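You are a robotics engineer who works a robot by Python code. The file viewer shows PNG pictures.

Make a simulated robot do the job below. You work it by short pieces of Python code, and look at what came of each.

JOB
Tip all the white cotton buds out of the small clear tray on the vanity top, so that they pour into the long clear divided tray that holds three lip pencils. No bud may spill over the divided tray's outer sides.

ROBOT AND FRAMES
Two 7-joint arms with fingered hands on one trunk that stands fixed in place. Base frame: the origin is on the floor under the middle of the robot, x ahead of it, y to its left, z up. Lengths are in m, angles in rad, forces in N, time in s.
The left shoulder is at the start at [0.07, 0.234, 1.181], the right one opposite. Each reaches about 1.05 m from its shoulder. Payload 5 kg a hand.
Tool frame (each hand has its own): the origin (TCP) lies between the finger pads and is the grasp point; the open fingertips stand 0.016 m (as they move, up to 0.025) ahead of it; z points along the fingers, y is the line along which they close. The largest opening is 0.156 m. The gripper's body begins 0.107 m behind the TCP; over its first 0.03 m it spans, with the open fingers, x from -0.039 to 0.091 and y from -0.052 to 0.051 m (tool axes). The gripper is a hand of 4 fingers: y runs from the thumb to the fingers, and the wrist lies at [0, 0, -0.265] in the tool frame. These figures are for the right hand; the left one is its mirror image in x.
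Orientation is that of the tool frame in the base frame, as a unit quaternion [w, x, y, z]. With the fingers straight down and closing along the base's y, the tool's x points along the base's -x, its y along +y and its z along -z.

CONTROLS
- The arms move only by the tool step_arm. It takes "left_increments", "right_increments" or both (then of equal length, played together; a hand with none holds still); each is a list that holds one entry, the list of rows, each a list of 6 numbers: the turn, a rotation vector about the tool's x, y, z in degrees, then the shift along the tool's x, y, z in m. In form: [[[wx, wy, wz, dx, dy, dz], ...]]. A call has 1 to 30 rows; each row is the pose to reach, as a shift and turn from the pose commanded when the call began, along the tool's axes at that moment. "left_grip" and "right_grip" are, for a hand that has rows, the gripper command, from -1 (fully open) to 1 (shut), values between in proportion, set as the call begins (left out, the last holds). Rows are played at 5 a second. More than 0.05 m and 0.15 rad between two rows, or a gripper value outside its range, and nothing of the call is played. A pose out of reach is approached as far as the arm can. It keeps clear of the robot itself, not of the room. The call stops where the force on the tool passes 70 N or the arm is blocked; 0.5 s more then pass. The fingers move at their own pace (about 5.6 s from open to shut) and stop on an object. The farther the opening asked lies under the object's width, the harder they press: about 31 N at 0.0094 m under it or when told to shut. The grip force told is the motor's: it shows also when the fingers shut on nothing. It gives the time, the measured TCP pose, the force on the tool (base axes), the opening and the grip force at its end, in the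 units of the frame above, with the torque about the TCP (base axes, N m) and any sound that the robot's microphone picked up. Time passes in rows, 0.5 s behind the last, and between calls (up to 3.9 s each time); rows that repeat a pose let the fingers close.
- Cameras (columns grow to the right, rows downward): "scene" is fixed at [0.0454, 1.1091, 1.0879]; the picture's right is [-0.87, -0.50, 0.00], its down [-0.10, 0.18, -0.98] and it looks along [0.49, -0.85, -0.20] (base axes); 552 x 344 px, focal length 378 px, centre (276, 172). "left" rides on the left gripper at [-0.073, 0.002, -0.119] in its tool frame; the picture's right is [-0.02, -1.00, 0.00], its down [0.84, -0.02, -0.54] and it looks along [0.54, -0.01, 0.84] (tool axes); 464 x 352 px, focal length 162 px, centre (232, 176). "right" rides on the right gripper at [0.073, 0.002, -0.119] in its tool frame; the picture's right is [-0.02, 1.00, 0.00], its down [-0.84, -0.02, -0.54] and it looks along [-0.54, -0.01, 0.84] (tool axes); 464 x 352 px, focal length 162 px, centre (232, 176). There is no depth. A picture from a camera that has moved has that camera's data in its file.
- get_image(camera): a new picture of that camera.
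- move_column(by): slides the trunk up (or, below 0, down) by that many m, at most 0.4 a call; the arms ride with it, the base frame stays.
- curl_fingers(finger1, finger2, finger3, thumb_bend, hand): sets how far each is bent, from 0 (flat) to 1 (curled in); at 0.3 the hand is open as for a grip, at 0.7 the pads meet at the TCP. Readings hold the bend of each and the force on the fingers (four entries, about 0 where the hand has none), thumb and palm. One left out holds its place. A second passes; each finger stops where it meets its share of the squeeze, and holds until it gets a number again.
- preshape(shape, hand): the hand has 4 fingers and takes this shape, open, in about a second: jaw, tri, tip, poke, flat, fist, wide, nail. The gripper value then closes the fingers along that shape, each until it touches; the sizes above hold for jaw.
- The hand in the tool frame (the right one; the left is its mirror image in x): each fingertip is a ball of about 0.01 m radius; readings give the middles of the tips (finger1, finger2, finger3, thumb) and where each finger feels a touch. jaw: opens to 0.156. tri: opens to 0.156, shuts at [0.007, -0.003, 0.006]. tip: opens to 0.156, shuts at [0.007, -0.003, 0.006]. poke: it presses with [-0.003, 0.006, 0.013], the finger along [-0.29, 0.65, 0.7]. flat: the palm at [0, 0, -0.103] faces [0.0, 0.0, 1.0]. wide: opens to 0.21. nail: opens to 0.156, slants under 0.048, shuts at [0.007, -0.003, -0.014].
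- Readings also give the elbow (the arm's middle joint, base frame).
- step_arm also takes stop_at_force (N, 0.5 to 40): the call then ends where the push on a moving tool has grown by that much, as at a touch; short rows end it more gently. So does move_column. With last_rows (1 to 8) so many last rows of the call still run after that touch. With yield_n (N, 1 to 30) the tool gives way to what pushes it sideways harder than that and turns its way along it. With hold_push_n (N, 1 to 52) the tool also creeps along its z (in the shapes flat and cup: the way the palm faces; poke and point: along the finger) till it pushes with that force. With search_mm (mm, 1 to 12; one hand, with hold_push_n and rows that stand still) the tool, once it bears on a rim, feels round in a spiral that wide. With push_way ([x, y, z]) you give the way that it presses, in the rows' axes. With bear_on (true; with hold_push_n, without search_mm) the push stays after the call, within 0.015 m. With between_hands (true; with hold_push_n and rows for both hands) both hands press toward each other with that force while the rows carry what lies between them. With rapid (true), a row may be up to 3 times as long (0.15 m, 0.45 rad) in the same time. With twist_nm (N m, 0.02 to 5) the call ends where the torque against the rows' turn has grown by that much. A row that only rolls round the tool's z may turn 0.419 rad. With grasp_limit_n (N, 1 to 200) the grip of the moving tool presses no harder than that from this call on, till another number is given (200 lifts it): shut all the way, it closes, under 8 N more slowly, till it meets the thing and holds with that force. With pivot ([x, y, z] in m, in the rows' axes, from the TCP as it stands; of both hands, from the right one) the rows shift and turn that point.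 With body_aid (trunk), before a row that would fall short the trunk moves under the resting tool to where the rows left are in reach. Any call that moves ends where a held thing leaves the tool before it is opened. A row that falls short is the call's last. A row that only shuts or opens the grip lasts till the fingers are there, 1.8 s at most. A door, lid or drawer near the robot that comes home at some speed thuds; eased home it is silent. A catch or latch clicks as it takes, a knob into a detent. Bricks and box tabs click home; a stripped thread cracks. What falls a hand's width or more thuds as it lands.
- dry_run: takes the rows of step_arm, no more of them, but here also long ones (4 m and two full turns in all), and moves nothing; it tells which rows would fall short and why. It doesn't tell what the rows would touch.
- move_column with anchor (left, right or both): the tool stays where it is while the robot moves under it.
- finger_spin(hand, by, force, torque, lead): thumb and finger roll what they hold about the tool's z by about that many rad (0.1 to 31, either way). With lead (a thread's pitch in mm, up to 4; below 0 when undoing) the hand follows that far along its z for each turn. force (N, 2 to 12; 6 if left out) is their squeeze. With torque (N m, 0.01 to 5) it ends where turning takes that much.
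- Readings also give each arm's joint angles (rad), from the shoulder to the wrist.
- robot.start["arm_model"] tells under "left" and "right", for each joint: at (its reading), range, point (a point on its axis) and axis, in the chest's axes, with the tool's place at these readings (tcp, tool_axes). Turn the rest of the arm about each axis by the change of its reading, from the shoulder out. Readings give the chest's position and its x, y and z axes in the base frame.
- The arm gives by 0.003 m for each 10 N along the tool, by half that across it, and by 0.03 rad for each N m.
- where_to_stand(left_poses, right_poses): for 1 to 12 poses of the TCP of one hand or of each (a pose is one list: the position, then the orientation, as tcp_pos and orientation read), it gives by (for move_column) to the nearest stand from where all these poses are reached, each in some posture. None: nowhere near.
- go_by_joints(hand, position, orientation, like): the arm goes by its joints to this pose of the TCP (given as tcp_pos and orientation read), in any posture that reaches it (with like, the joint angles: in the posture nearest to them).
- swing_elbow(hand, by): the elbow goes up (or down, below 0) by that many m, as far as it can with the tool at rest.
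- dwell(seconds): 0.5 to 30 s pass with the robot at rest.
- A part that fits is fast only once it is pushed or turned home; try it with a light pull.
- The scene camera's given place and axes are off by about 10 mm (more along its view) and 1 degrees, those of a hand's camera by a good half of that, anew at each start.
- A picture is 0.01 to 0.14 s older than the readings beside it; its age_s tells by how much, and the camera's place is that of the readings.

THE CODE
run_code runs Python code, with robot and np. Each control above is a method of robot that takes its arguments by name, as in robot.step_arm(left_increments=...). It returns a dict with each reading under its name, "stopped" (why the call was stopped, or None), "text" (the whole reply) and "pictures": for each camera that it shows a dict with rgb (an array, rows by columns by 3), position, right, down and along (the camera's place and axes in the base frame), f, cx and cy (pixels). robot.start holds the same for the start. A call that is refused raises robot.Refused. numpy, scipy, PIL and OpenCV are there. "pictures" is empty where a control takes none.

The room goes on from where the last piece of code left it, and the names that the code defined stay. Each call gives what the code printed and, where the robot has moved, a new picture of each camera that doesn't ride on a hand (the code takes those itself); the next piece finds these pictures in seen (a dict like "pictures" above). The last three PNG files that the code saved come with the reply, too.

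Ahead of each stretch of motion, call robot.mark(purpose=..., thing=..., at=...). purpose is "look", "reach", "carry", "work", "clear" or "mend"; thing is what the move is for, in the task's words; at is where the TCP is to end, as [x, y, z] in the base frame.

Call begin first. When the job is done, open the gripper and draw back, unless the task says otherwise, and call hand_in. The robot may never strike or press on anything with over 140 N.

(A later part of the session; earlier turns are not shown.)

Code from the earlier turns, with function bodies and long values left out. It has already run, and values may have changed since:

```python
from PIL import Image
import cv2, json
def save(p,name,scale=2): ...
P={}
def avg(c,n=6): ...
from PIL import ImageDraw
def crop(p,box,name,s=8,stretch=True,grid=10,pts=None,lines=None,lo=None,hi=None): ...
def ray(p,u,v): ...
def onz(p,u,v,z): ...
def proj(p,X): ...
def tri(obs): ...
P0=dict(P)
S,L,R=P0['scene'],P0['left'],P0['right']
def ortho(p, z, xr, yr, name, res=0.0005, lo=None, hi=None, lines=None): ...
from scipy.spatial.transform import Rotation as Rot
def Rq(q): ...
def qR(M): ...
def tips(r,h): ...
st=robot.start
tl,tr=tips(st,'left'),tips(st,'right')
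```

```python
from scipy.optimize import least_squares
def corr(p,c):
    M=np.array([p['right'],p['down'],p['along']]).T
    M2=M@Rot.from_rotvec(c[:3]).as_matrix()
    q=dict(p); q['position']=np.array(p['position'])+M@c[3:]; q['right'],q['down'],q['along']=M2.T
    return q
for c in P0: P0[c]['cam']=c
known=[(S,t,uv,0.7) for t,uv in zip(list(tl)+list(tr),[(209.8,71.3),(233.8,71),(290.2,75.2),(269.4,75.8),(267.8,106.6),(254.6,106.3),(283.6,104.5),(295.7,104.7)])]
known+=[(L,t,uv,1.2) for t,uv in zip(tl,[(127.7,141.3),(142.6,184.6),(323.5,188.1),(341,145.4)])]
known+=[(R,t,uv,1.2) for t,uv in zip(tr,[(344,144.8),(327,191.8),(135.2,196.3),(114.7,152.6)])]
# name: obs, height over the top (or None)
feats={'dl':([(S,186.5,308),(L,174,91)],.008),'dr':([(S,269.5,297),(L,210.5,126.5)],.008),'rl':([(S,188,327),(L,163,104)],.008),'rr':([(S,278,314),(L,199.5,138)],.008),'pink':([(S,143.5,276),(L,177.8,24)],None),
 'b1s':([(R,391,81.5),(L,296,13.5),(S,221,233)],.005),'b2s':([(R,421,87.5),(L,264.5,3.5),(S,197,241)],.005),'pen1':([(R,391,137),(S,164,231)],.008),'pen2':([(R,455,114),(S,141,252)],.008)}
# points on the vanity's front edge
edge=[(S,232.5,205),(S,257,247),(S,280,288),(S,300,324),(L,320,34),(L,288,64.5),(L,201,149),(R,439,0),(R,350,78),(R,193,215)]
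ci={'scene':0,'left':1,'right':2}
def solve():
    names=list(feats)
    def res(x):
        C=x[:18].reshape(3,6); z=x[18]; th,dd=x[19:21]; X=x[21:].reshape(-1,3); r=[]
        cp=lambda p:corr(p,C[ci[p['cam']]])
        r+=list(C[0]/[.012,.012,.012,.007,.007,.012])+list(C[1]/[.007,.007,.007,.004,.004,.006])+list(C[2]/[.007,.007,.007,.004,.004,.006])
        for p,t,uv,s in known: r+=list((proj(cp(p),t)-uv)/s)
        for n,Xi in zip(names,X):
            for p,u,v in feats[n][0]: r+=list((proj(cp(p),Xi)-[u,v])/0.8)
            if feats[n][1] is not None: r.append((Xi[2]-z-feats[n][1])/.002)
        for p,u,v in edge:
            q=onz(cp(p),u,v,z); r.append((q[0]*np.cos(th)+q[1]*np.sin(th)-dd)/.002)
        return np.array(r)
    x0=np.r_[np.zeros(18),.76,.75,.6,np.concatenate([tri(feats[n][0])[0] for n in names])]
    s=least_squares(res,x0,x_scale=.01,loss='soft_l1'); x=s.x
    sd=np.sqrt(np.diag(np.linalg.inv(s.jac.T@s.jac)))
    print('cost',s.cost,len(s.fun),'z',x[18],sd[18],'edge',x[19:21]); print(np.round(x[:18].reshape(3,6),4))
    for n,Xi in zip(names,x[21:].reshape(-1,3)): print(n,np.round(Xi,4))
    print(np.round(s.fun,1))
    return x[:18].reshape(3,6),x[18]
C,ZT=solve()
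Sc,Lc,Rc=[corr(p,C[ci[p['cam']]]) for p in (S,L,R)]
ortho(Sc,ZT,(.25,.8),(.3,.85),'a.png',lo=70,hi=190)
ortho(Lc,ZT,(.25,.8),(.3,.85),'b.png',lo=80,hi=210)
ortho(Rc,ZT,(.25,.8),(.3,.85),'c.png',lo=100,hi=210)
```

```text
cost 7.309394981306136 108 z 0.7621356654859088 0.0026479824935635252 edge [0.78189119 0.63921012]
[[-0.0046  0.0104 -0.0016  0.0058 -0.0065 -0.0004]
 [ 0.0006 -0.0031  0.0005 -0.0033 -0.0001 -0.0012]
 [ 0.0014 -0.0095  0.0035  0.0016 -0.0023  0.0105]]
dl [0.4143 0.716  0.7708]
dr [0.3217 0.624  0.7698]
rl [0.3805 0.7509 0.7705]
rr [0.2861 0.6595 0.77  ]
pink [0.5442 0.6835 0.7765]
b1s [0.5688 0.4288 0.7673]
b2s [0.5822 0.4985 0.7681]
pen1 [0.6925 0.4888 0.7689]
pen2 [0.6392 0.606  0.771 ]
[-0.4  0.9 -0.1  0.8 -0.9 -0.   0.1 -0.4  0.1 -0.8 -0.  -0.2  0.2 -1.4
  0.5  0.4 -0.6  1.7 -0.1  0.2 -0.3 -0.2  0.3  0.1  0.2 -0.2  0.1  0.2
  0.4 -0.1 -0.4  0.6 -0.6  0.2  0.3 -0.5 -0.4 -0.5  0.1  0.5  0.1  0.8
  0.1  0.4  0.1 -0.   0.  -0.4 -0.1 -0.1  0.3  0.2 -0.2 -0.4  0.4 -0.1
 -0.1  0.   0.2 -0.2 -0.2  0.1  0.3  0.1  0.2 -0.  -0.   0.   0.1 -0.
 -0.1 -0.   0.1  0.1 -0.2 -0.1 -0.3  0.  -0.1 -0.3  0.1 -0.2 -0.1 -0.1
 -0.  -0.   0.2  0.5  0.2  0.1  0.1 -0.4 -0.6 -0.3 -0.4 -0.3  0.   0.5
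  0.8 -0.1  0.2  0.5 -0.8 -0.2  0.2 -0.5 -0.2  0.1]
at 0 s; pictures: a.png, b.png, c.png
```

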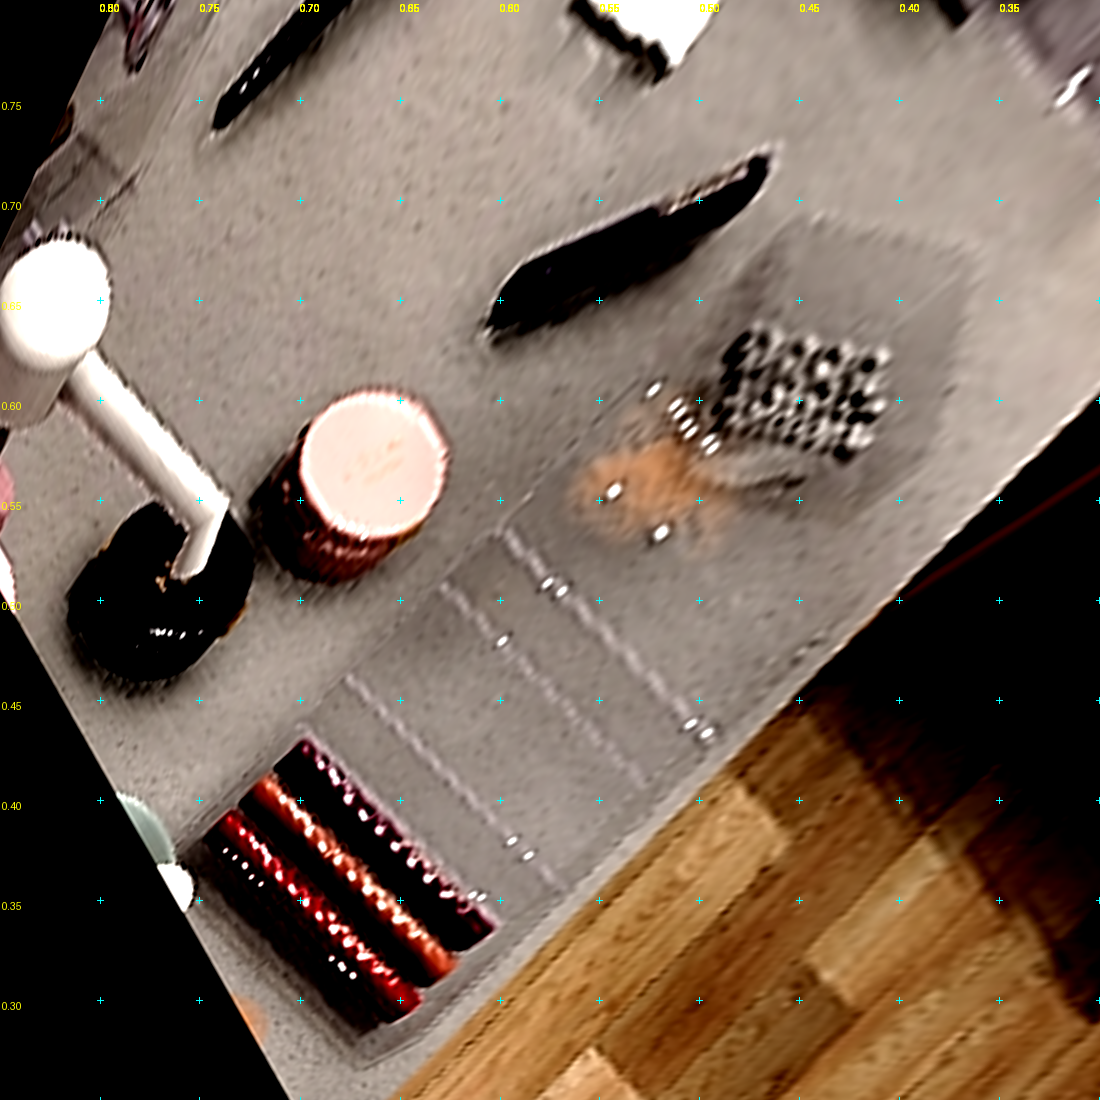

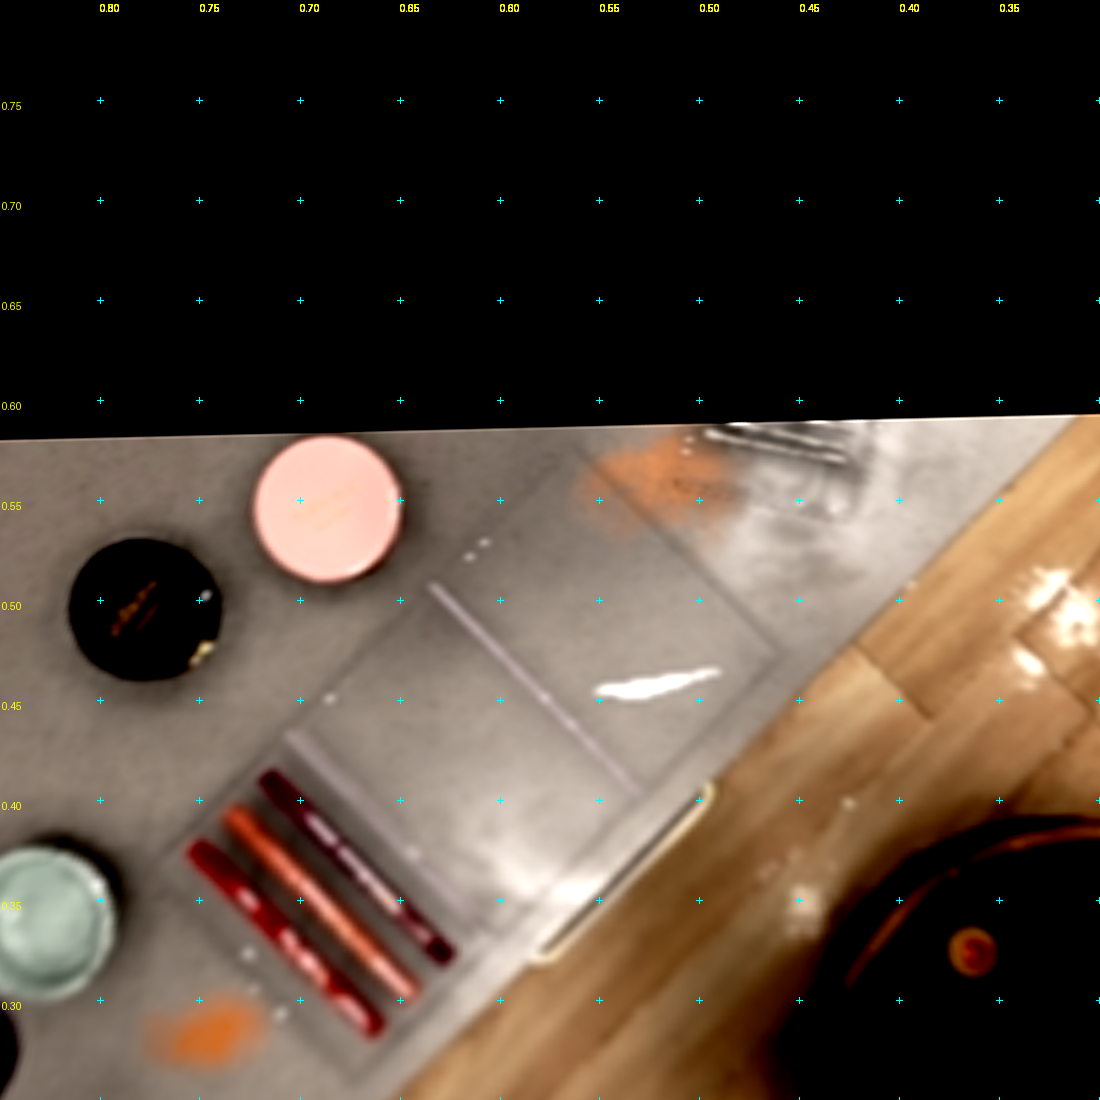

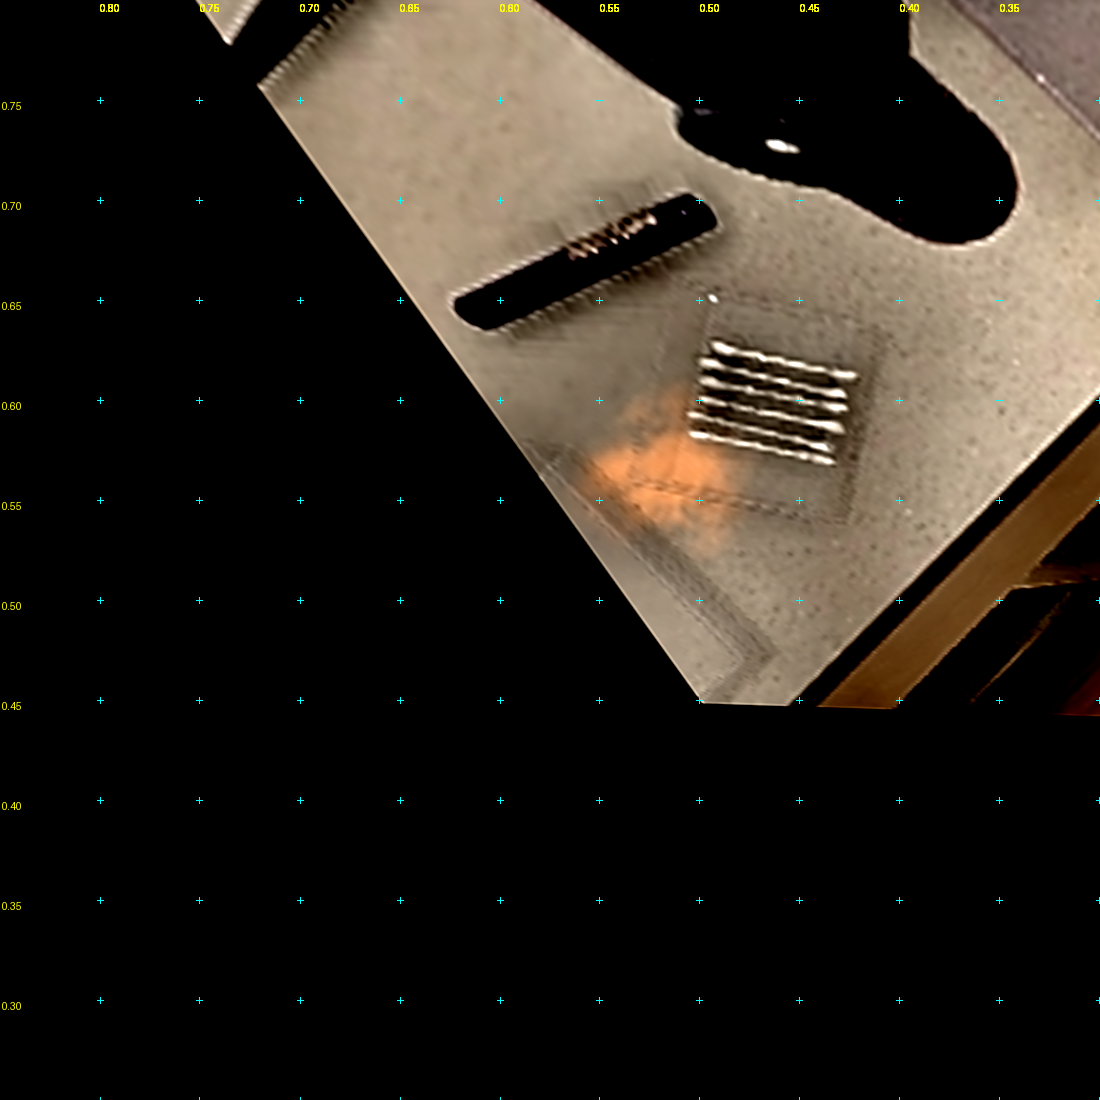

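```python
R2=avg('right',24); R2['cam']='right'; Rc=corr(R2,C[2])
def box(cx,cy,a,lx,ly,z0,h):
    u=np.array([np.cos(a),np.sin(a),0]); v=np.array([-np.sin(a),np.cos(a),0])
    b=[np.array([cx,cy,z0])+i*lx/2*u+j*ly/2*v for i,j in [(-1,-1),(1,-1),(1,1),(-1,1)]]
    t=[q+[0,0,h] for q in b]
    return b+t
def edges(B): return [(B[i],B[(i+1)%4]) for i in range(4)]+[(B[4+i],B[4+(i+1)%4]) for i in range(4)]+[(B[i],B[i+4]) for i in range(4)]
obs=[(Rc,0,395,63.5),(Rc,1,365.5,114),(Rc,2,399.5,119.5),(Rc,7,443,74),(Rc,6,406,122.5),(Sc,5,205.5,219.5),(Sc,6,175.3,228.8),(Sc,4,232,229),(Sc,0,232,238.5),(Lc,0,293,32.5)]
f=lambda x:np.concatenate([proj(p,box(*x[:5],ZT,x[5])[i])-[u,v] for p,i,u,v in obs])
s=least_squares(f,[.594,.459,-.19,.1,.088,.022]); print(s.x,np.round(s.fun,1)); SB=s.x
B=box(*SB[:5],ZT,SB[5])
DB=[.420,.616,np.radians(-45.2),.296,.146,.022]
B2=box(*DB[:5],ZT,DB[5])
crop(Sc,(160,205,300,344),'a.png',8,lo=70,hi=190,pts=B+B2)
crop(Rc,(350,0,464,150),'b.png',8,lo=120,hi=190,pts=B+B2)
crop(Lc,(150,0,320,150),'c.png',7,lo=90,hi=210,pts=B+B2)
for uv in [(113,216),(211,209),(168,213)]: print(onz(Sc,*uv,ZT))
print(onz(Rc,307,148,ZT),onz(Rc,226,211,ZT))
```

```text
noise 6.3151693
[ 0.59539693  0.45984914 -0.21318347  0.09783493  0.08916854  0.01990393] [ 0.1  0.6  0.2 -0.8 -0.6  0.7 -0.  -0.6  0.2 -0.2  0.   0.1 -0.4  0.2
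 -0.1 -0.1  0.1 -1.6 -0.2  0.3]
[0.90951481 0.46363179 0.76213567]
[0.71827353 0.28052346 0.76213567]
[0.79894328 0.36977959 0.76213567]
[0.71873021 0.28591383 0.76213567] [0.94588826 0.05649103 0.76213567]
at 0 s; pictures: a.png, b.png, c.png
```

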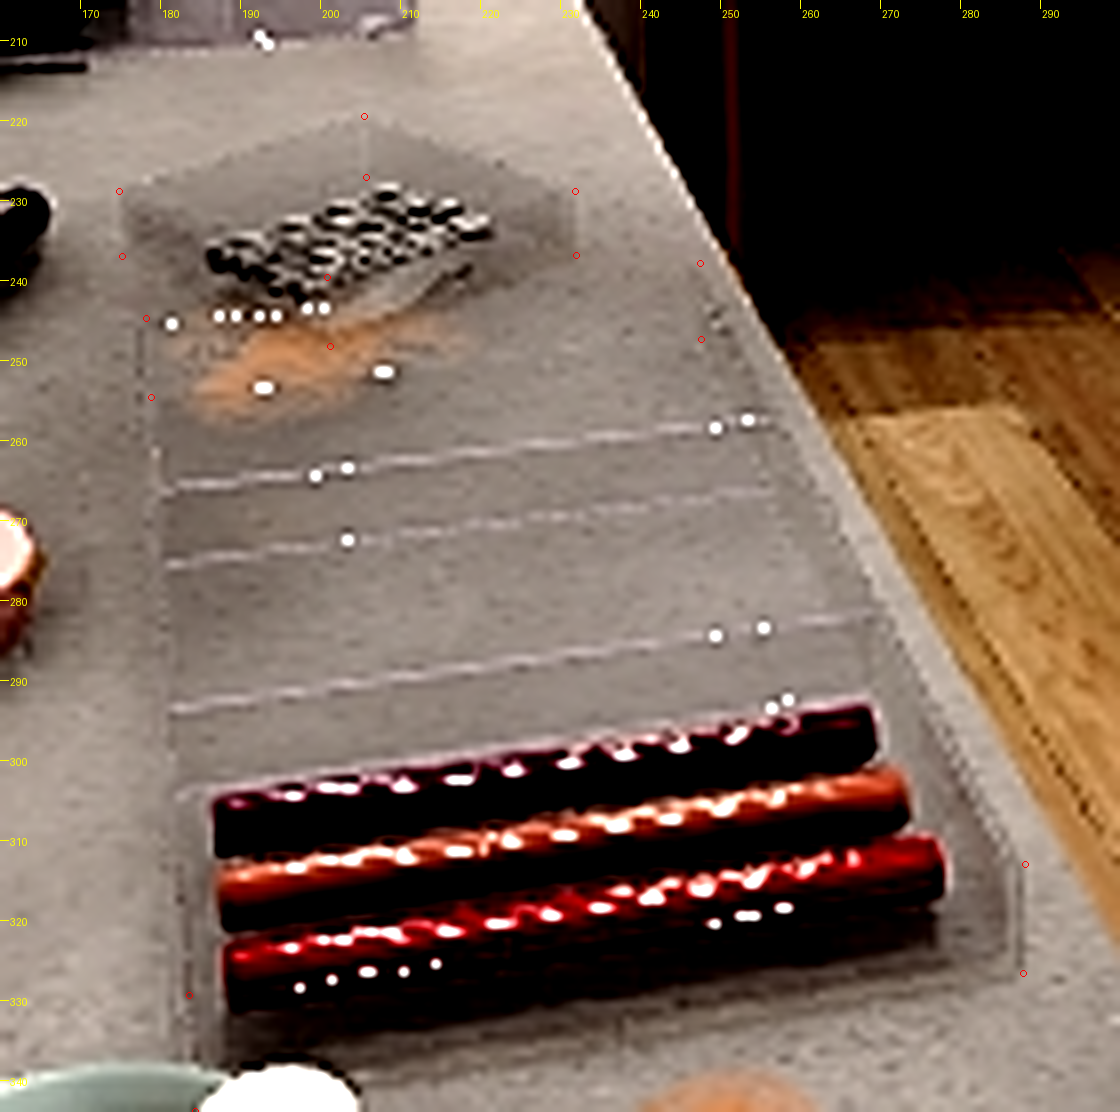

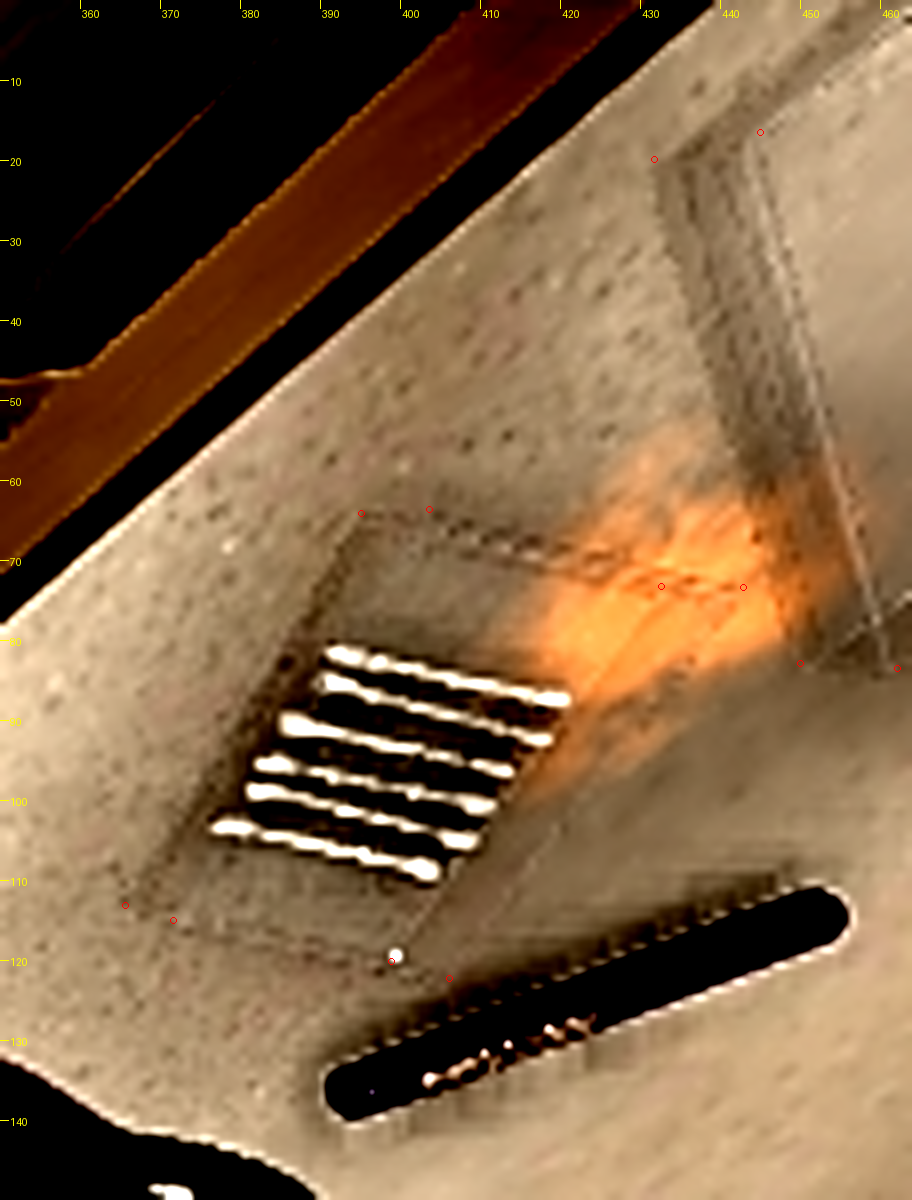

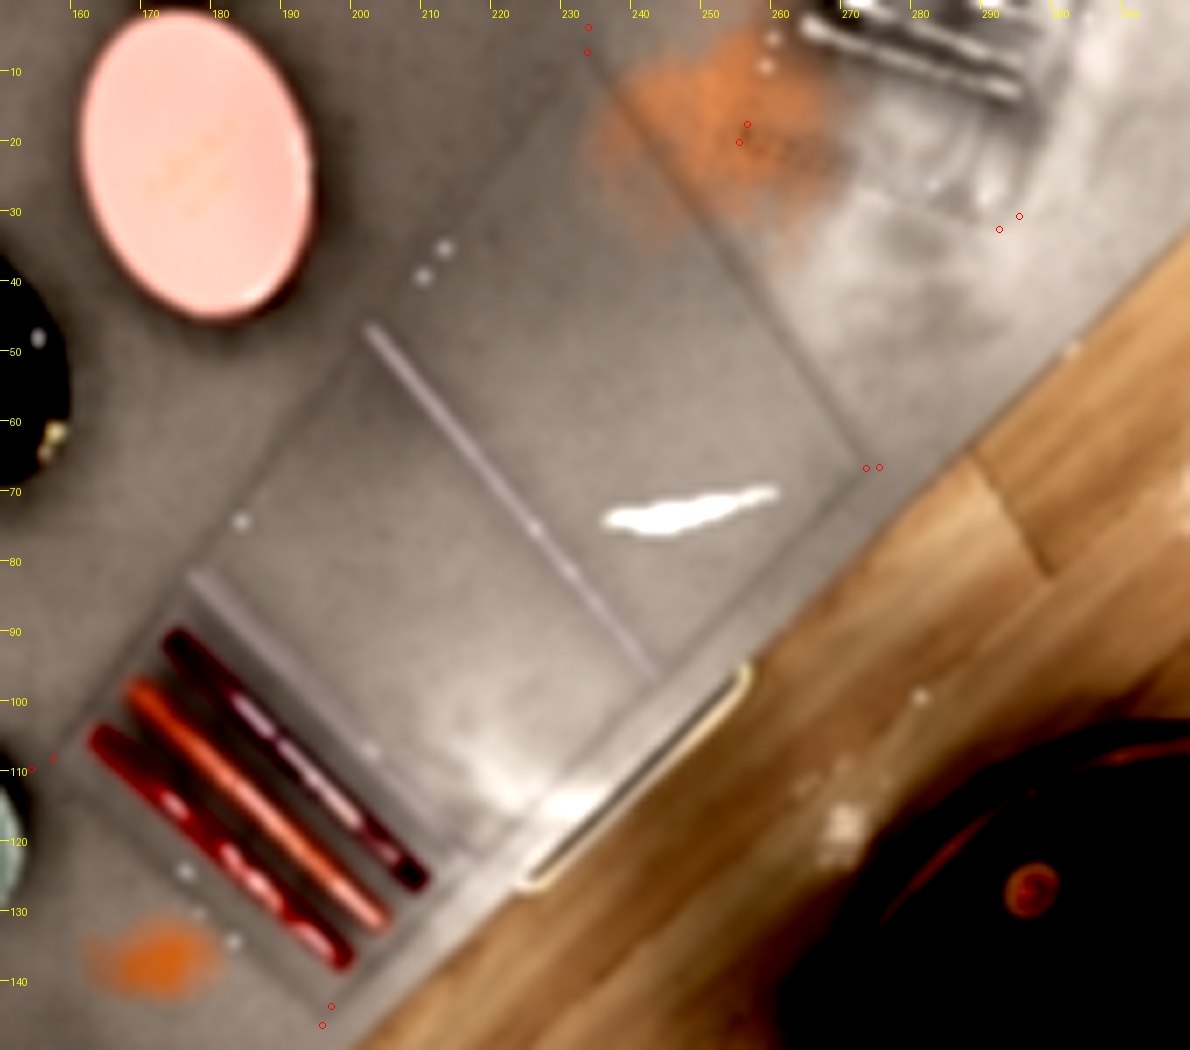

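```python
from scipy.spatial.transform import Slerp
Z=np.array([0,0,1.])
def uv_(a): return np.array([np.cos(a),np.sin(a),0]),np.array([-np.sin(a),np.cos(a),0])
def ori(a,t):
    # t>0: fingers lean toward -u
    u,v=uv_(a); z=-np.cos(t)*Z-np.sin(t)*u
    return np.array([np.cross(v,z),v,z]).T
cmd=[np.array(st['left_tcp_pos']),Rq(st['left_orientation'])]
def rows(poses,base=None):
    p0,R0=base or cmd
    return [list(map(float,np.r_[np.degrees(Rot.from_matrix(R0.T@Rm).as_rotvec()),R0.T@(p-p0)])) for p,Rm in poses]
a0=SB[2]; u0,v0=uv_(a0); t0=np.radians(6)
G=np.array([SB[0],SB[1],ZT+.029])+.014*u0
aP=np.radians(44.8); uP,vP=uv_(aP)
d1=[onz(Lc,203,47,ZT+.01),onz(Lc,243,95.5,ZT+.01)]; d2=[onz(Lc,178,82.5,ZT+.01),onz(Lc,212,116.5,ZT+.01)]
print('dividers v',[q@vP for q in d1+d2],'u',[q@uP for q in d1+d2],[ (q@uP,q@vP) for q in B2[:4]])
print('scene',[(onz(Sc,*w,ZT+.003)@vP) for w in [(181,275.7),(255,266)]],[onz(Sc,*w,ZT+.021)@vP for w in [(181,266.3),(255,257.3),(182,293.7),(268,281.5)]])
pour=np.array([.41,.61,.855])
poses=[(G+[0,0,.08],ori(a0,t0)),(G,ori(a0,t0)),(G+[0,0,.05],ori(a0,t0)),(np.array([.47,.67,.83]),ori(aP,t0))]+[(pour,ori(aP,t0-np.radians(f))) for f in (30,60,90,105,120,135)]
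r=robot.dry_run(left_increments=[rows(poses)]); print(r['text'])
```

```text
dividers v [np.float64(0.0917296671515164), np.float64(0.09128475926761313), np.float64(0.1926630694015452), np.float64(0.19102907687401174)] u [np.float64(0.8051079472163815), np.float64(0.6647214414806215), np.float64(0.8020067241464729), np.float64(0.684876478875977)] [(np.float64(0.6590743826829131), np.float64(0.2891492055217872)), (np.float64(0.6590743826829131), np.float64(-0.006850794478212869)), (np.float64(0.805074382682913), np.float64(-0.006850794478212852)), (np.float64(0.805074382682913), np.float64(0.28914920552178713))]
scene [np.float64(0.09502208345800484), np.float64(0.09168413069662504)] [np.float64(0.0940598124010948), np.float64(0.09157137470653942), np.float64(0.19292235614776126), np.float64(0.19027204409751644)]
left hand would fall short: row 7, 8, 9, 10 (row 7: joint 3, 7 at its end (1 is at the shoulder); short by 0.001 m and 0.454 rad; another posture of the arm reaches the last pose; with body_aid the robot looks for a place from which the rows are in reach)
left fingertips at the last pose, as now bent (base frame): [[0.341, 0.666, 0.876], [0.361, 0.685, 0.842], [0.485, 0.561, 0.842], [0.465, 0.541, 0.876]]
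at 0 s; pictures: scene
```

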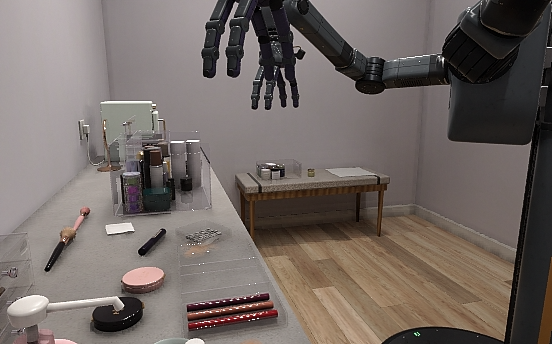

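```python
AM=st['arm_model']
def fk(q,h='left',ch=np.array([0,0,1.18])):
    m=AM[h]; Rm=np.eye(3); t=np.zeros(3); pts=[];axs=[]
    for i in range(7):
        a=np.array(m['axis'][i]); a=a/np.linalg.norm(a); p=np.array(m['point'][i])
        pts.append(Rm@p+t+ch); axs.append(Rm@a)
        Ri=Rot.from_rotvec(a*(q[i]-m['at'][i])).as_matrix()
        t=t+Rm@(p-Ri@p); Rm=Rm@Ri
    return Rm@np.array(m['tcp'])+t+ch,Rm@np.array(m['tool_axes']).T,np.array(pts),np.array(axs)
def ik(q,p,Rm,h='left',ch=np.array([0,0,1.18]),it=30,lim=True):
    q=np.array(q,float); rg=np.array(AM[h]['range'])
    for k in range(it):
        pp,RR,pts,axs=fk(q,h,ch)
        e=np.r_[p-pp,.3*Rot.from_matrix(Rm@RR.T).as_rotvec()]
        if np.linalg.norm(e)<2e-4: break
        J=np.vstack([np.cross(axs,pp-pts).T,.3*axs.T])
        dq=J.T@np.linalg.solve(J@J.T+1e-4*np.eye(6),e); q=q+dq*min(1,.3/np.abs(dq).max())
        if lim:q=np.clip(q,rg[:,0],rg[:,1])
    return q,np.linalg.norm(e)
def interp(A,Bp,n):
    sl=Slerp([0,1],Rot.from_matrix([A[1],Bp[1]]))
    return [(A[0]+(Bp[0]-A[0])*s,sl(s).as_matrix()) for s in np.arange(1,n+1)/n]
def sim(q,poses,h='left',ch=np.array([0,0,1.18]),pr=True,lim=False):
    cur=fk(q,h,ch)[:2]; out=[]
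    for T in poses:
        for p,Rm in interp(cur,T,8): q,e=ik(q,p,Rm,h,ch,lim=lim)
        cur=T; out.append(q)
        if pr: print(np.round(q,2),round(e,4),'elbow',np.round(fk(q,h,ch)[2][3],2),'wrist',np.round(fk(q,h,ch)[2][5],2))
    return out
q0=st['left_joint angles']
sim(q0,poses)
F=np.diag([-1,-1,1.])
for sg in (1,-1):
    print('flipped',sg)
    ps=[((cmd[0]+poses[0][0])/2,ori(sg*np.pi/2,0))]+[(p,Rm@F) for p,Rm in poses]
    sim(q0,ps); print(robot.dry_run(left_increments=[rows(ps)])['text'])
print('right'); sim(st['right_joint angles'],poses,'right')
print(robot.dry_run(right_increments=[rows(poses,[np.array(st['right_tcp_pos']),Rq(st['right_orientation'])])])['text'])
```

```text
[-0.81  2.17  0.48  1.7   1.97 -1.23  1.76] 0.0001 elbow [0.24 0.52 1.3 ] wrist [0.64 0.45 1.13]
[-0.98  2.21  0.48  1.65  1.95 -1.09  1.77] 0.0001 elbow [0.27 0.51 1.28] wrist [0.64 0.45 1.05]
[-0.87  2.18  0.48  1.69  1.96 -1.18  1.76] 0.0 elbow [0.25 0.51 1.3 ] wrist [0.64 0.45 1.1 ]
[-0.    1.81 -0.38  1.63  1.88 -1.26  2.3 ] 0.0002 elbow [0.1  0.58 1.25] wrist [0.49 0.69 1.09]
[ 0.17  2.4  -0.98  2.37  1.04 -0.44  3.23] 0.0 elbow [0.05 0.49 1.42] wrist [0.33 0.53 1.1 ]
[ 0.61  2.16 -1.6   2.41 -0.21 -0.87  3.9 ] 0.0 elbow [-0.03  0.54  1.32] wrist [0.26 0.46 1.01]
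[ 0.61  1.84 -1.82  2.19 -0.74 -1.47  4.19] 0.0 elbow [0.03 0.58 1.23] wrist [0.22 0.42 0.88]
[ 0.59  1.65 -1.87  2.   -0.84 -1.75  4.25] 0.0 elbow [0.06 0.59 1.17] wrist [0.22 0.43 0.81]
[ 0.58  1.48 -1.88  1.77 -0.89 -1.98  4.29] 0.0 elbow [0.1  0.58 1.12] wrist [0.24 0.44 0.75]
[ 0.56  1.32 -1.88  1.52 -0.92 -2.17  4.34] 0.0002 elbow [0.12 0.57 1.08] wrist [0.26 0.46 0.69]
flipped 1
[ 0.09  2.21 -0.21  2.03  2.13 -1.24  3.4 ] 0.0 elbow [0.08 0.52 1.39] wrist [0.5  0.51 1.27]
[-0.7   2.47  0.17  1.66  2.33 -1.02  4.74] 0.0 elbow [0.27 0.45 1.37] wrist [0.64 0.45 1.13]
[-0.88  2.48  0.2   1.62  2.3  -0.9   4.76] 0.0001 elbow [0.31 0.44 1.34] wrist [0.64 0.45 1.05]
[-0.76  2.47  0.18  1.65  2.32 -0.97  4.75] 0.0 elbow [0.29 0.45 1.36] wrist [0.64 0.45 1.1 ]
[-0.49  2.27 -0.34  1.57  2.5  -0.94  5.16] 0.0 elbow [0.2  0.51 1.36] wrist [0.49 0.69 1.09]
[-0.48  2.92 -0.66  2.33  2.52  0.14  5.47] 0.0 elbow [0.25 0.33 1.47] wrist [0.33 0.53 1.1 ]
[-0.96  3.18 -0.54  2.43  3.23  0.97  5.31] 0.0 elbow [0.37 0.24 1.36] wrist [0.26 0.46 1.01]
[-1.32  3.04 -0.35  2.22  3.66  1.63  5.18] 0.0 elbow [0.42 0.28 1.24] wrist [0.22 0.42 0.88]
[-1.5   2.97 -0.29  2.03  3.78  1.88  5.16] 0.0 elbow [0.42 0.3  1.17] wrist [0.22 0.43 0.81]
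[-1.66  2.92 -0.24  1.79  3.88  2.08  5.15] 0.0002 elbow [0.41 0.32 1.12] wrist [0.24 0.44 0.75]
[-1.8   2.87 -0.21  1.53  3.94  2.23  5.13] 0.0002 elbow [0.39 0.33 1.07] wrist [0.26 0.47 0.69]
left hand would fall short: row 1, 2, 3, 4, 5 (row 1: joint 2, 7 at its end (1 is at the shoulder); short by 0.016 m and 0.157 rad; another posture of the arm reaches the last pose; with body_aid the robot looks for a place from which the rows are in reach)
left fingertips at the last pose, as now bent (base frame): [[0.485, 0.561, 0.842], [0.465, 0.541, 0.876], [0.341, 0.666, 0.876], [0.361, 0.685, 0.842]]
flipped -1
[ 0.57  1.73 -0.43  2.05  1.76 -1.64  0.41] 0.0 elbow [0.07 0.58 1.23] wrist [0.5  0.51 1.27]
[ 0.74  1.07 -0.64  1.7   1.25 -1.88 -1.36] 0.0 elbow [0.22 0.53 1.06] wrist [0.64 0.45 1.13]
[ 0.65  1.04 -0.69  1.65  1.18 -1.74 -1.38] 0.0001 elbow [0.21 0.53 1.04] wrist [0.64 0.45 1.05]
[ 0.71  1.06 -0.66  1.69  1.22 -1.83 -1.36] 0.0 elbow [0.21 0.53 1.05] wrist [0.64 0.45 1.1 ]
[ 0.26  1.72 -0.56  1.64  1.77 -1.34 -0.82] 0.0 elbow [0.09 0.58 1.22] wrist [0.49 0.69 1.09]
[ 0.32  2.32 -1.05  2.38  1.07 -0.55 -0.02] 0.0 elbow [0.02 0.51 1.39] wrist [0.33 0.53 1.1 ]
[ 0.68  2.16 -1.65  2.41 -0.21 -0.87  0.72] 0.0 elbow [-0.04  0.54  1.31] wrist [0.26 0.46 1.01]
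[ 0.68  1.84 -1.89  2.19 -0.75 -1.46  1.03] 0.0 elbow [0.02 0.58 1.22] wrist [0.22 0.42 0.88]
[ 0.67  1.66 -1.94  2.   -0.85 -1.75  1.1 ] 0.0 elbow [0.06 0.59 1.17] wrist [0.22 0.43 0.81]
[ 0.65  1.48 -1.96  1.78 -0.89 -1.99  1.15] 0.0 elbow [0.1  0.58 1.12] wrist [0.24 0.44 0.75]
[ 0.63  1.32 -1.95  1.52 -0.9  -2.18  1.2 ] 0.0002 elbow [0.13 0.57 1.08] wrist [0.26 0.46 0.69]
left hand would fall short: row 2, 3, 4, 5 (row 2: joint 2, 7 at its end (1 is at the shoulder); short by 0.067 m and 1.71 rad; another posture of the arm reaches the last pose; with body_aid the robot looks for a place from which the rows are in reach)
left fingertips at the last pose, as now bent (base frame): [[0.485, 0.561, 0.842], [0.465, 0.541, 0.876], [0.341, 0.666, 0.876], [0.361, 0.685, 0.842]]
right
[ 1.48 -0.67 -1.56  0.54  1.57 -1.52 -0.15] 0.0936 elbow [0.32 0.01 1.16] wrist [0.57 0.37 1.13]
[ 1.38 -0.66 -1.66  0.54  1.58 -1.42 -0.15] 0.1006 elbow [0.32 0.01 1.13] wrist [0.56 0.36 1.07]
[ 1.44 -0.66 -1.6   0.54  1.57 -1.48 -0.15] 0.0954 elbow [0.32 0.01 1.15] wrist [0.57 0.37 1.11]
[ 1.47 -0.92 -1.64  0.54  1.59 -1.47 -0.85] 0.2042 elbow [0.26 0.07 1.16] wrist [0.4  0.48 1.13]
[ 1.65 -1.06 -1.98  0.54  1.68 -1.03 -0.68] 0.0408 elbow [0.22 0.09 1.18] wrist [0.32 0.51 1.13]
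[ 1.8  -0.97 -2.33  1.01  0.98 -0.69  0.31] 0.0 elbow [0.25 0.07 1.2 ] wrist [0.26 0.46 1.01]
[ 1.56 -1.1  -2.83  0.91  0.41 -0.95  1.02] 0.0 elbow [0.22 0.08 1.15] wrist [0.22 0.42 0.88]
[ 0.99 -1.08 -3.36  0.55  0.26 -1.08  1.1 ] 0.0001 elbow [0.2  0.07 1.06] wrist [0.22 0.43 0.81]
[ 0.23 -1.07 -5.61  0.42  1.65 -1.02  1.37] 0.048 elbow [0.14 0.06 1.  ] wrist [0.26 0.42 0.78]
[ 0.31 -1.03 -5.57  0.42  1.64 -1.21  1.42] 0.1139 elbow [0.16 0.06 1.  ] wrist [0.3  0.4  0.77]
right hand would fall short: row 1, 2, 3, 4, 5, 6, 7, 8, 9, 10 (row 1: joint 2 at its end (1 is at the shoulder); short by 0.18 m and 0.105 rad; no clear posture reaches the last pose from here; with body_aid the robot looks for a place from which the rows are in reach)
right fingertips at the last pose, as now bent (base frame): [[0.361, 0.685, 0.842], [0.341, 0.666, 0.876], [0.464, 0.542, 0.876], [0.484, 0.562, 0.842]]
at 0 s; pictures: scene
```

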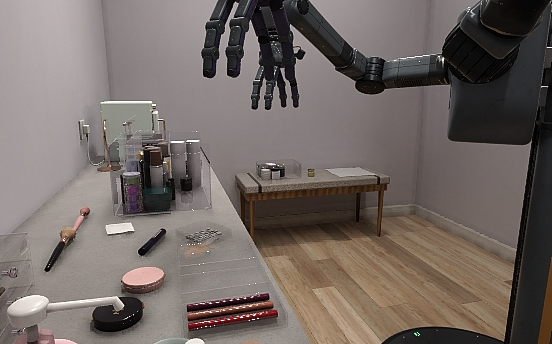

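```python
dL=.049+.014; nT=.009   # TCP from the lip: along the tray, and over the rim
def pourpose(lip,a,phi):
    u,v=uv_(a); ph=np.radians(phi)
    av=np.cos(ph)*u+np.sin(ph)*Z; nv=-np.sin(ph)*u+np.cos(ph)*Z
    return lip+dL*av+nT*nv,ori(a,t0-ph)
lip=.735*uP+.142*vP+(ZT+.035)*Z
pre=poses[:3]
import time
for a1 in (-12,0,8,15,22,30,38):
  for pc in (50,65):
    phis=[0,10,20,30,40,50,60,70,80,90,100,110,120,130]
    ps=pre+[pourpose(lip,np.radians(np.interp(f,[pc,90],[a1,44.8])),f) for f in phis]
    t=time.time(); r=robot.dry_run(left_increments=[rows(ps)]); print(a1,pc,r['text'].split('\n')[0][:170],round(time.time()-t,1))
print(r.keys())
```

```text
-12 50 every row is in reach 0.2
-12 65 left hand would fall short: row 16 (row 16: joint 6 at its end (1 is at the shoulder); short by 0.004 m and 0.07 rad; another posture of the arm reaches the last pose; wi 0.2
0 50 every row is in reach 0.1
0 65 every row is in reach 0.1
8 50 every row is in reach 0.1
8 65 every row is in reach 0.1
15 50 left hand would fall short: row 12, 13, 14, 15, 16, 17 (row 12: joint 2, 7 at its end (1 is at the shoulder); short by 0.01 m and 0.175 rad; another posture of the arm re 0.2
15 65 left hand would fall short: row 12, 13, 14, 15, 16, 17 (row 12: joint 2, 7 at its end (1 is at the shoulder); short by 0.01 m and 0.209 rad; another posture of the arm re 0.2
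22 50 left hand would fall short: row 12, 13, 14, 15, 16, 17 (row 12: joint 2, 3, 7 at its end (1 is at the shoulder); short by 0.01 m and 0.175 rad; another posture of the arm 0.2
22 65 left hand would fall short: row 12, 13, 14, 15, 16, 17 (row 12: joint 2, 7 at its end (1 is at the shoulder); short by 0.01 m and 0.209 rad; another posture of the arm re 0.2
30 50 left hand would fall short: row 12, 13, 14, 15, 16, 17 (row 12: joint 2, 3, 7 at its end (1 is at the shoulder); short by 0.01 m and 0.157 rad; another posture of the arm 0.2
30 65 left hand would fall short: row 12, 13, 14, 15, 16, 17 (row 12: joint 2, 3, 7 at its end (1 is at the shoulder); short by 0.01 m and 0.175 rad; another posture of the arm 0.2
38 50 left hand would fall short: row 12, 13, 14, 15, 16, 17 (row 12: joint 3, 7 at its end (1 is at the shoulder); short by 0.012 m and 0.192 rad; another posture of the arm r 0.2
38 65 left hand would fall short: row 12, 13, 14, 15, 16, 17 (row 12: joint 2, 3, 7 at its end (1 is at the shoulder); short by 0.011 m and 0.175 rad; another posture of the ar 0.2
dict_keys(['stopped', 'text', 'left hand would fall short', 'left fingertips at the last pose, as now bent (base frame)', 'pictures'])
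at 0 s; pictures: scene
```

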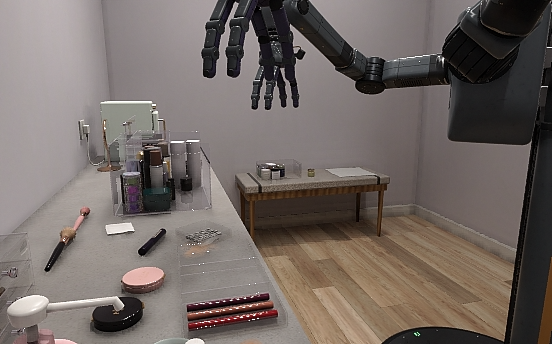

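```python
def sm(s): s=np.clip(s,0,1); return s*s*(3-2*s)
for (f0,f1,aa) in [(20,90,-12),(30,90,-12),(30,85,-12),(25,80,-12),(40,90,0),(35,85,0),(10,90,-12),(30,100,-12)]:
    yawf=lambda f:np.radians(aa+(44.8-aa)*sm((f-f0)/(f1-f0)))
    phis=[0,20,30,40,48,56,64,72,80,90,105,120]
    ps=pre+[pourpose(lip,yawf(f),f) for f in phis+phis[-2::-1]]+[pre[2],pre[1]]
    print(f0,f1,aa,robot.dry_run(left_increments=[rows(ps)])['text'].split('\n')[0][:170])
    if (f0,f1)==(30,90): sim(q0,ps[:15],lim=True)
```

```text
20 90 -12 left hand would fall short: row 11, 12, 19, 20 (row 11: joint 5 at its end (1 is at the shoulder); short by 0.002 m and 0.052 rad; another posture of the arm reaches the 
30 90 -12 every row is in reach
[-0.81  2.17  0.48  1.7   1.97 -1.23  1.76] 0.0001 elbow [0.24 0.52 1.3 ] wrist [0.64 0.45 1.13]
[-0.98  2.21  0.48  1.65  1.95 -1.09  1.77] 0.0001 elbow [0.27 0.51 1.28] wrist [0.64 0.45 1.05]
[-0.87  2.18  0.48  1.69  1.96 -1.18  1.76] 0.0 elbow [0.25 0.51 1.3 ] wrist [0.64 0.45 1.1 ]
[-0.01  1.7  -0.33  1.81  1.62 -1.32  1.57] 0.0 elbow [0.1  0.58 1.22] wrist [0.51 0.6  1.07]
[ 0.25  2.05 -0.78  2.01  1.89 -0.71  1.43] 0.0 elbow [0.06 0.56 1.32] wrist [0.41 0.62 1.08]
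[ 0.38  2.12 -0.96  2.07  1.99 -0.5   1.3 ] 0.0002 elbow [0.03 0.55 1.34] wrist [0.37 0.63 1.08]
[ 0.49  2.18 -1.12  2.14  2.07 -0.29  1.22] 0.0001 elbow [-0.    0.54  1.34] wrist [0.32 0.63 1.06]
[ 0.36  2.26 -1.13  2.22  2.08  0.03  1.33] 0.0002 elbow [0.01 0.52 1.37] wrist [0.28 0.62 1.05]
[ 0.12  2.34 -1.04  2.3   2.37  0.4   1.27] 0.0 elbow [0.06 0.5  1.41] wrist [0.25 0.59 1.02]
[ 0.04  2.32 -1.    2.36  2.65  0.69  1.14] 0.0 elbow [0.08 0.51 1.4 ] wrist [0.23 0.54 1.  ]
[ 0.03  2.22 -0.97  2.4   2.83  0.99  1.03] 0.0 elbow [0.08 0.53 1.37] wrist [0.23 0.49 0.97]
[ 0.04  2.07 -0.96  2.41  2.86  1.28  0.94] 0.0007 elbow [0.08 0.55 1.33] wrist [0.23 0.45 0.93]
[ 0.    1.9  -0.97  2.37  2.73  1.56  0.89] 0.0002 elbow [0.09 0.57 1.27] wrist [0.23 0.43 0.89]
[-0.08  1.68 -1.01  2.26  2.4   1.83  0.84] 0.0 elbow [0.09 0.59 1.19] wrist [0.22 0.42 0.81]
[-0.11  1.47 -1.04  2.08  2.09  2.01  0.77] 0.0002 elbow [0.08 0.58 1.12] wrist [0.22 0.42 0.74]
30 85 -12 left hand would fall short: row 11, 12, 13, 19, 20 (row 11: joint 5 at its end (1 is at the shoulder); short by 0.005 m and 0.122 rad; another posture of the arm reaches 
25 80 -12 left hand would fall short: row 11, 12, 13, 14, 15, 16, 17, 18, 19 (row 11: joint 2, 3, 7 at its end (1 is at the shoulder); short by 0.002 m and 0.052 rad; another postu
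40 90 0 every row is in reach
35 85 0 left hand would fall short: row 12, 13, 14, 15, 16, 17, 18, 19 (row 12: joint 2, 3, 7 at its end (1 is at the shoulder); short by 0.011 m and 0.192 rad; another posture o
10 90 -12 left hand would fall short: row 12, 13, 14, 15, 16, 17, 18, 19 (row 12: joint 2, 3, 7 at its end (1 is at the shoulder); short by 0.01 m and 0.175 rad; another posture of
30 100 -12 left hand would fall short: row 26, 27, 28 (row 26: joint 2, 7 at its end (1 is at the shoulder); short by 0.022 m and 0.367 rad; another posture of the arm reaches the l
at 0 s; pictures: scene
```

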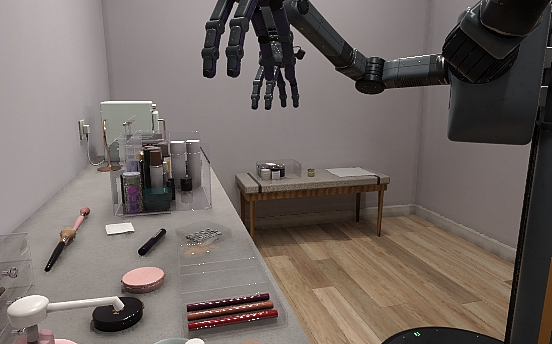

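```python
LOG=[]
def play(poses,show=True,**kw):
    global cmd,last
    r=robot.step_arm(left_increments=[rows(poses)],**kw); last=r; LOG.append(r)
    if r['stopped']: cmd=[np.array(r['left_tcp_pos']),Rq(r['left_orientation'])]
    else: cmd=[poses[-1][0].copy(),poses[-1][1].copy()]
    print('stopped:',r['stopped'],'err',np.round(np.array(r['left_tcp_pos'])-poses[-1][0],4),np.round(Rot.from_matrix(Rq(r['left_orientation'])@poses[-1][1].T).as_rotvec(),3))
    if show: print('\n'.join(l for l in r['text'].split('\n') if not l.startswith('right')))
    return r
def ease(A,Bp,n):
    sl=Slerp([0,1],Rot.from_matrix([A[1],Bp[1]]))
    return [(A[0]+(Bp[0]-A[0])*s,sl(s).as_matrix()) for s in sm(np.arange(1,n+1)/n)]
robot.mark(purpose='reach',thing='small clear tray with cotton buds',at=G.tolist())
r=play(ease(cmd,(G+[0,0,.05],ori(a0,t0)),14),left_grip=-0.5)
L1=avg('left',12); L1['cam']='left'; S1=avg('scene',3); S1['cam']='scene'
L1c=corr(L1,C[1]); S1c=corr(S1,C[0]); t1=tips(r,'left')
save(L1,'a.png',3)
crop(L1c,(165,70,295,190),'b.png',9,pts=B,lo=90,hi=230)
crop(S1c,(140,150,280,270),'c.png',9,pts=B+list(t1),lo=0,hi=190)
print([np.round(proj(S1c,t),1) for t in t1])
```

```text
stopped: None err [-0.0009  0.0014  0.0001] [ 0.001 -0.004  0.004]
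time: 3.8
left_tcp_pos: [0.6082, 0.4583, 0.8412]
left_orientation: [-0.05, 0.104, 0.993, 0.006]
left_force: [0.1, -0.5, -0.3]
left_wrist_torque: [0.01, 0.04, 0.0]
left_finger_gap: 0.1151
left_gripper_force: 0.0
left_shape: jaw
left_bend: [0.4, 0.4, 0.4, 0.41]
left_finger forces: [0.0, 0.0, 0.1, 0.0, 0.1, 0.0]
left_fingertips: [[-0.0219, 0.069, 0.0053], [0.0217, 0.0694, 0.0062], [0.0216, -0.0694, 0.0059], [-0.0218, -0.0674, 0.006]]
left_joint angles: [-0.831, 2.224, 0.412, 1.688, 2.012, -1.14, 1.752]
left_elbow: [0.2555, 0.5021, 1.3082]
left joints allow a turn about the tool's z of: [4.712, -1.396]
trunk travel left (down, up): [-0.566, 0.374]
chest position: [-0.0001, -0.0005, 1.1787]
chest axes: [[1.0, 0.0, -0.0003], [0.0, 1.0, -0.0001], [0.0003, 0.0001, 1.0]]
noise 5.237155
noise 0.5489656
[array([167.7, 211.6]), array([178.9, 214.2]), array([227.6, 200.7]), array([215.4, 199.3])]
at 4 s; pictures: scene, a.png, b.png, c.png
```

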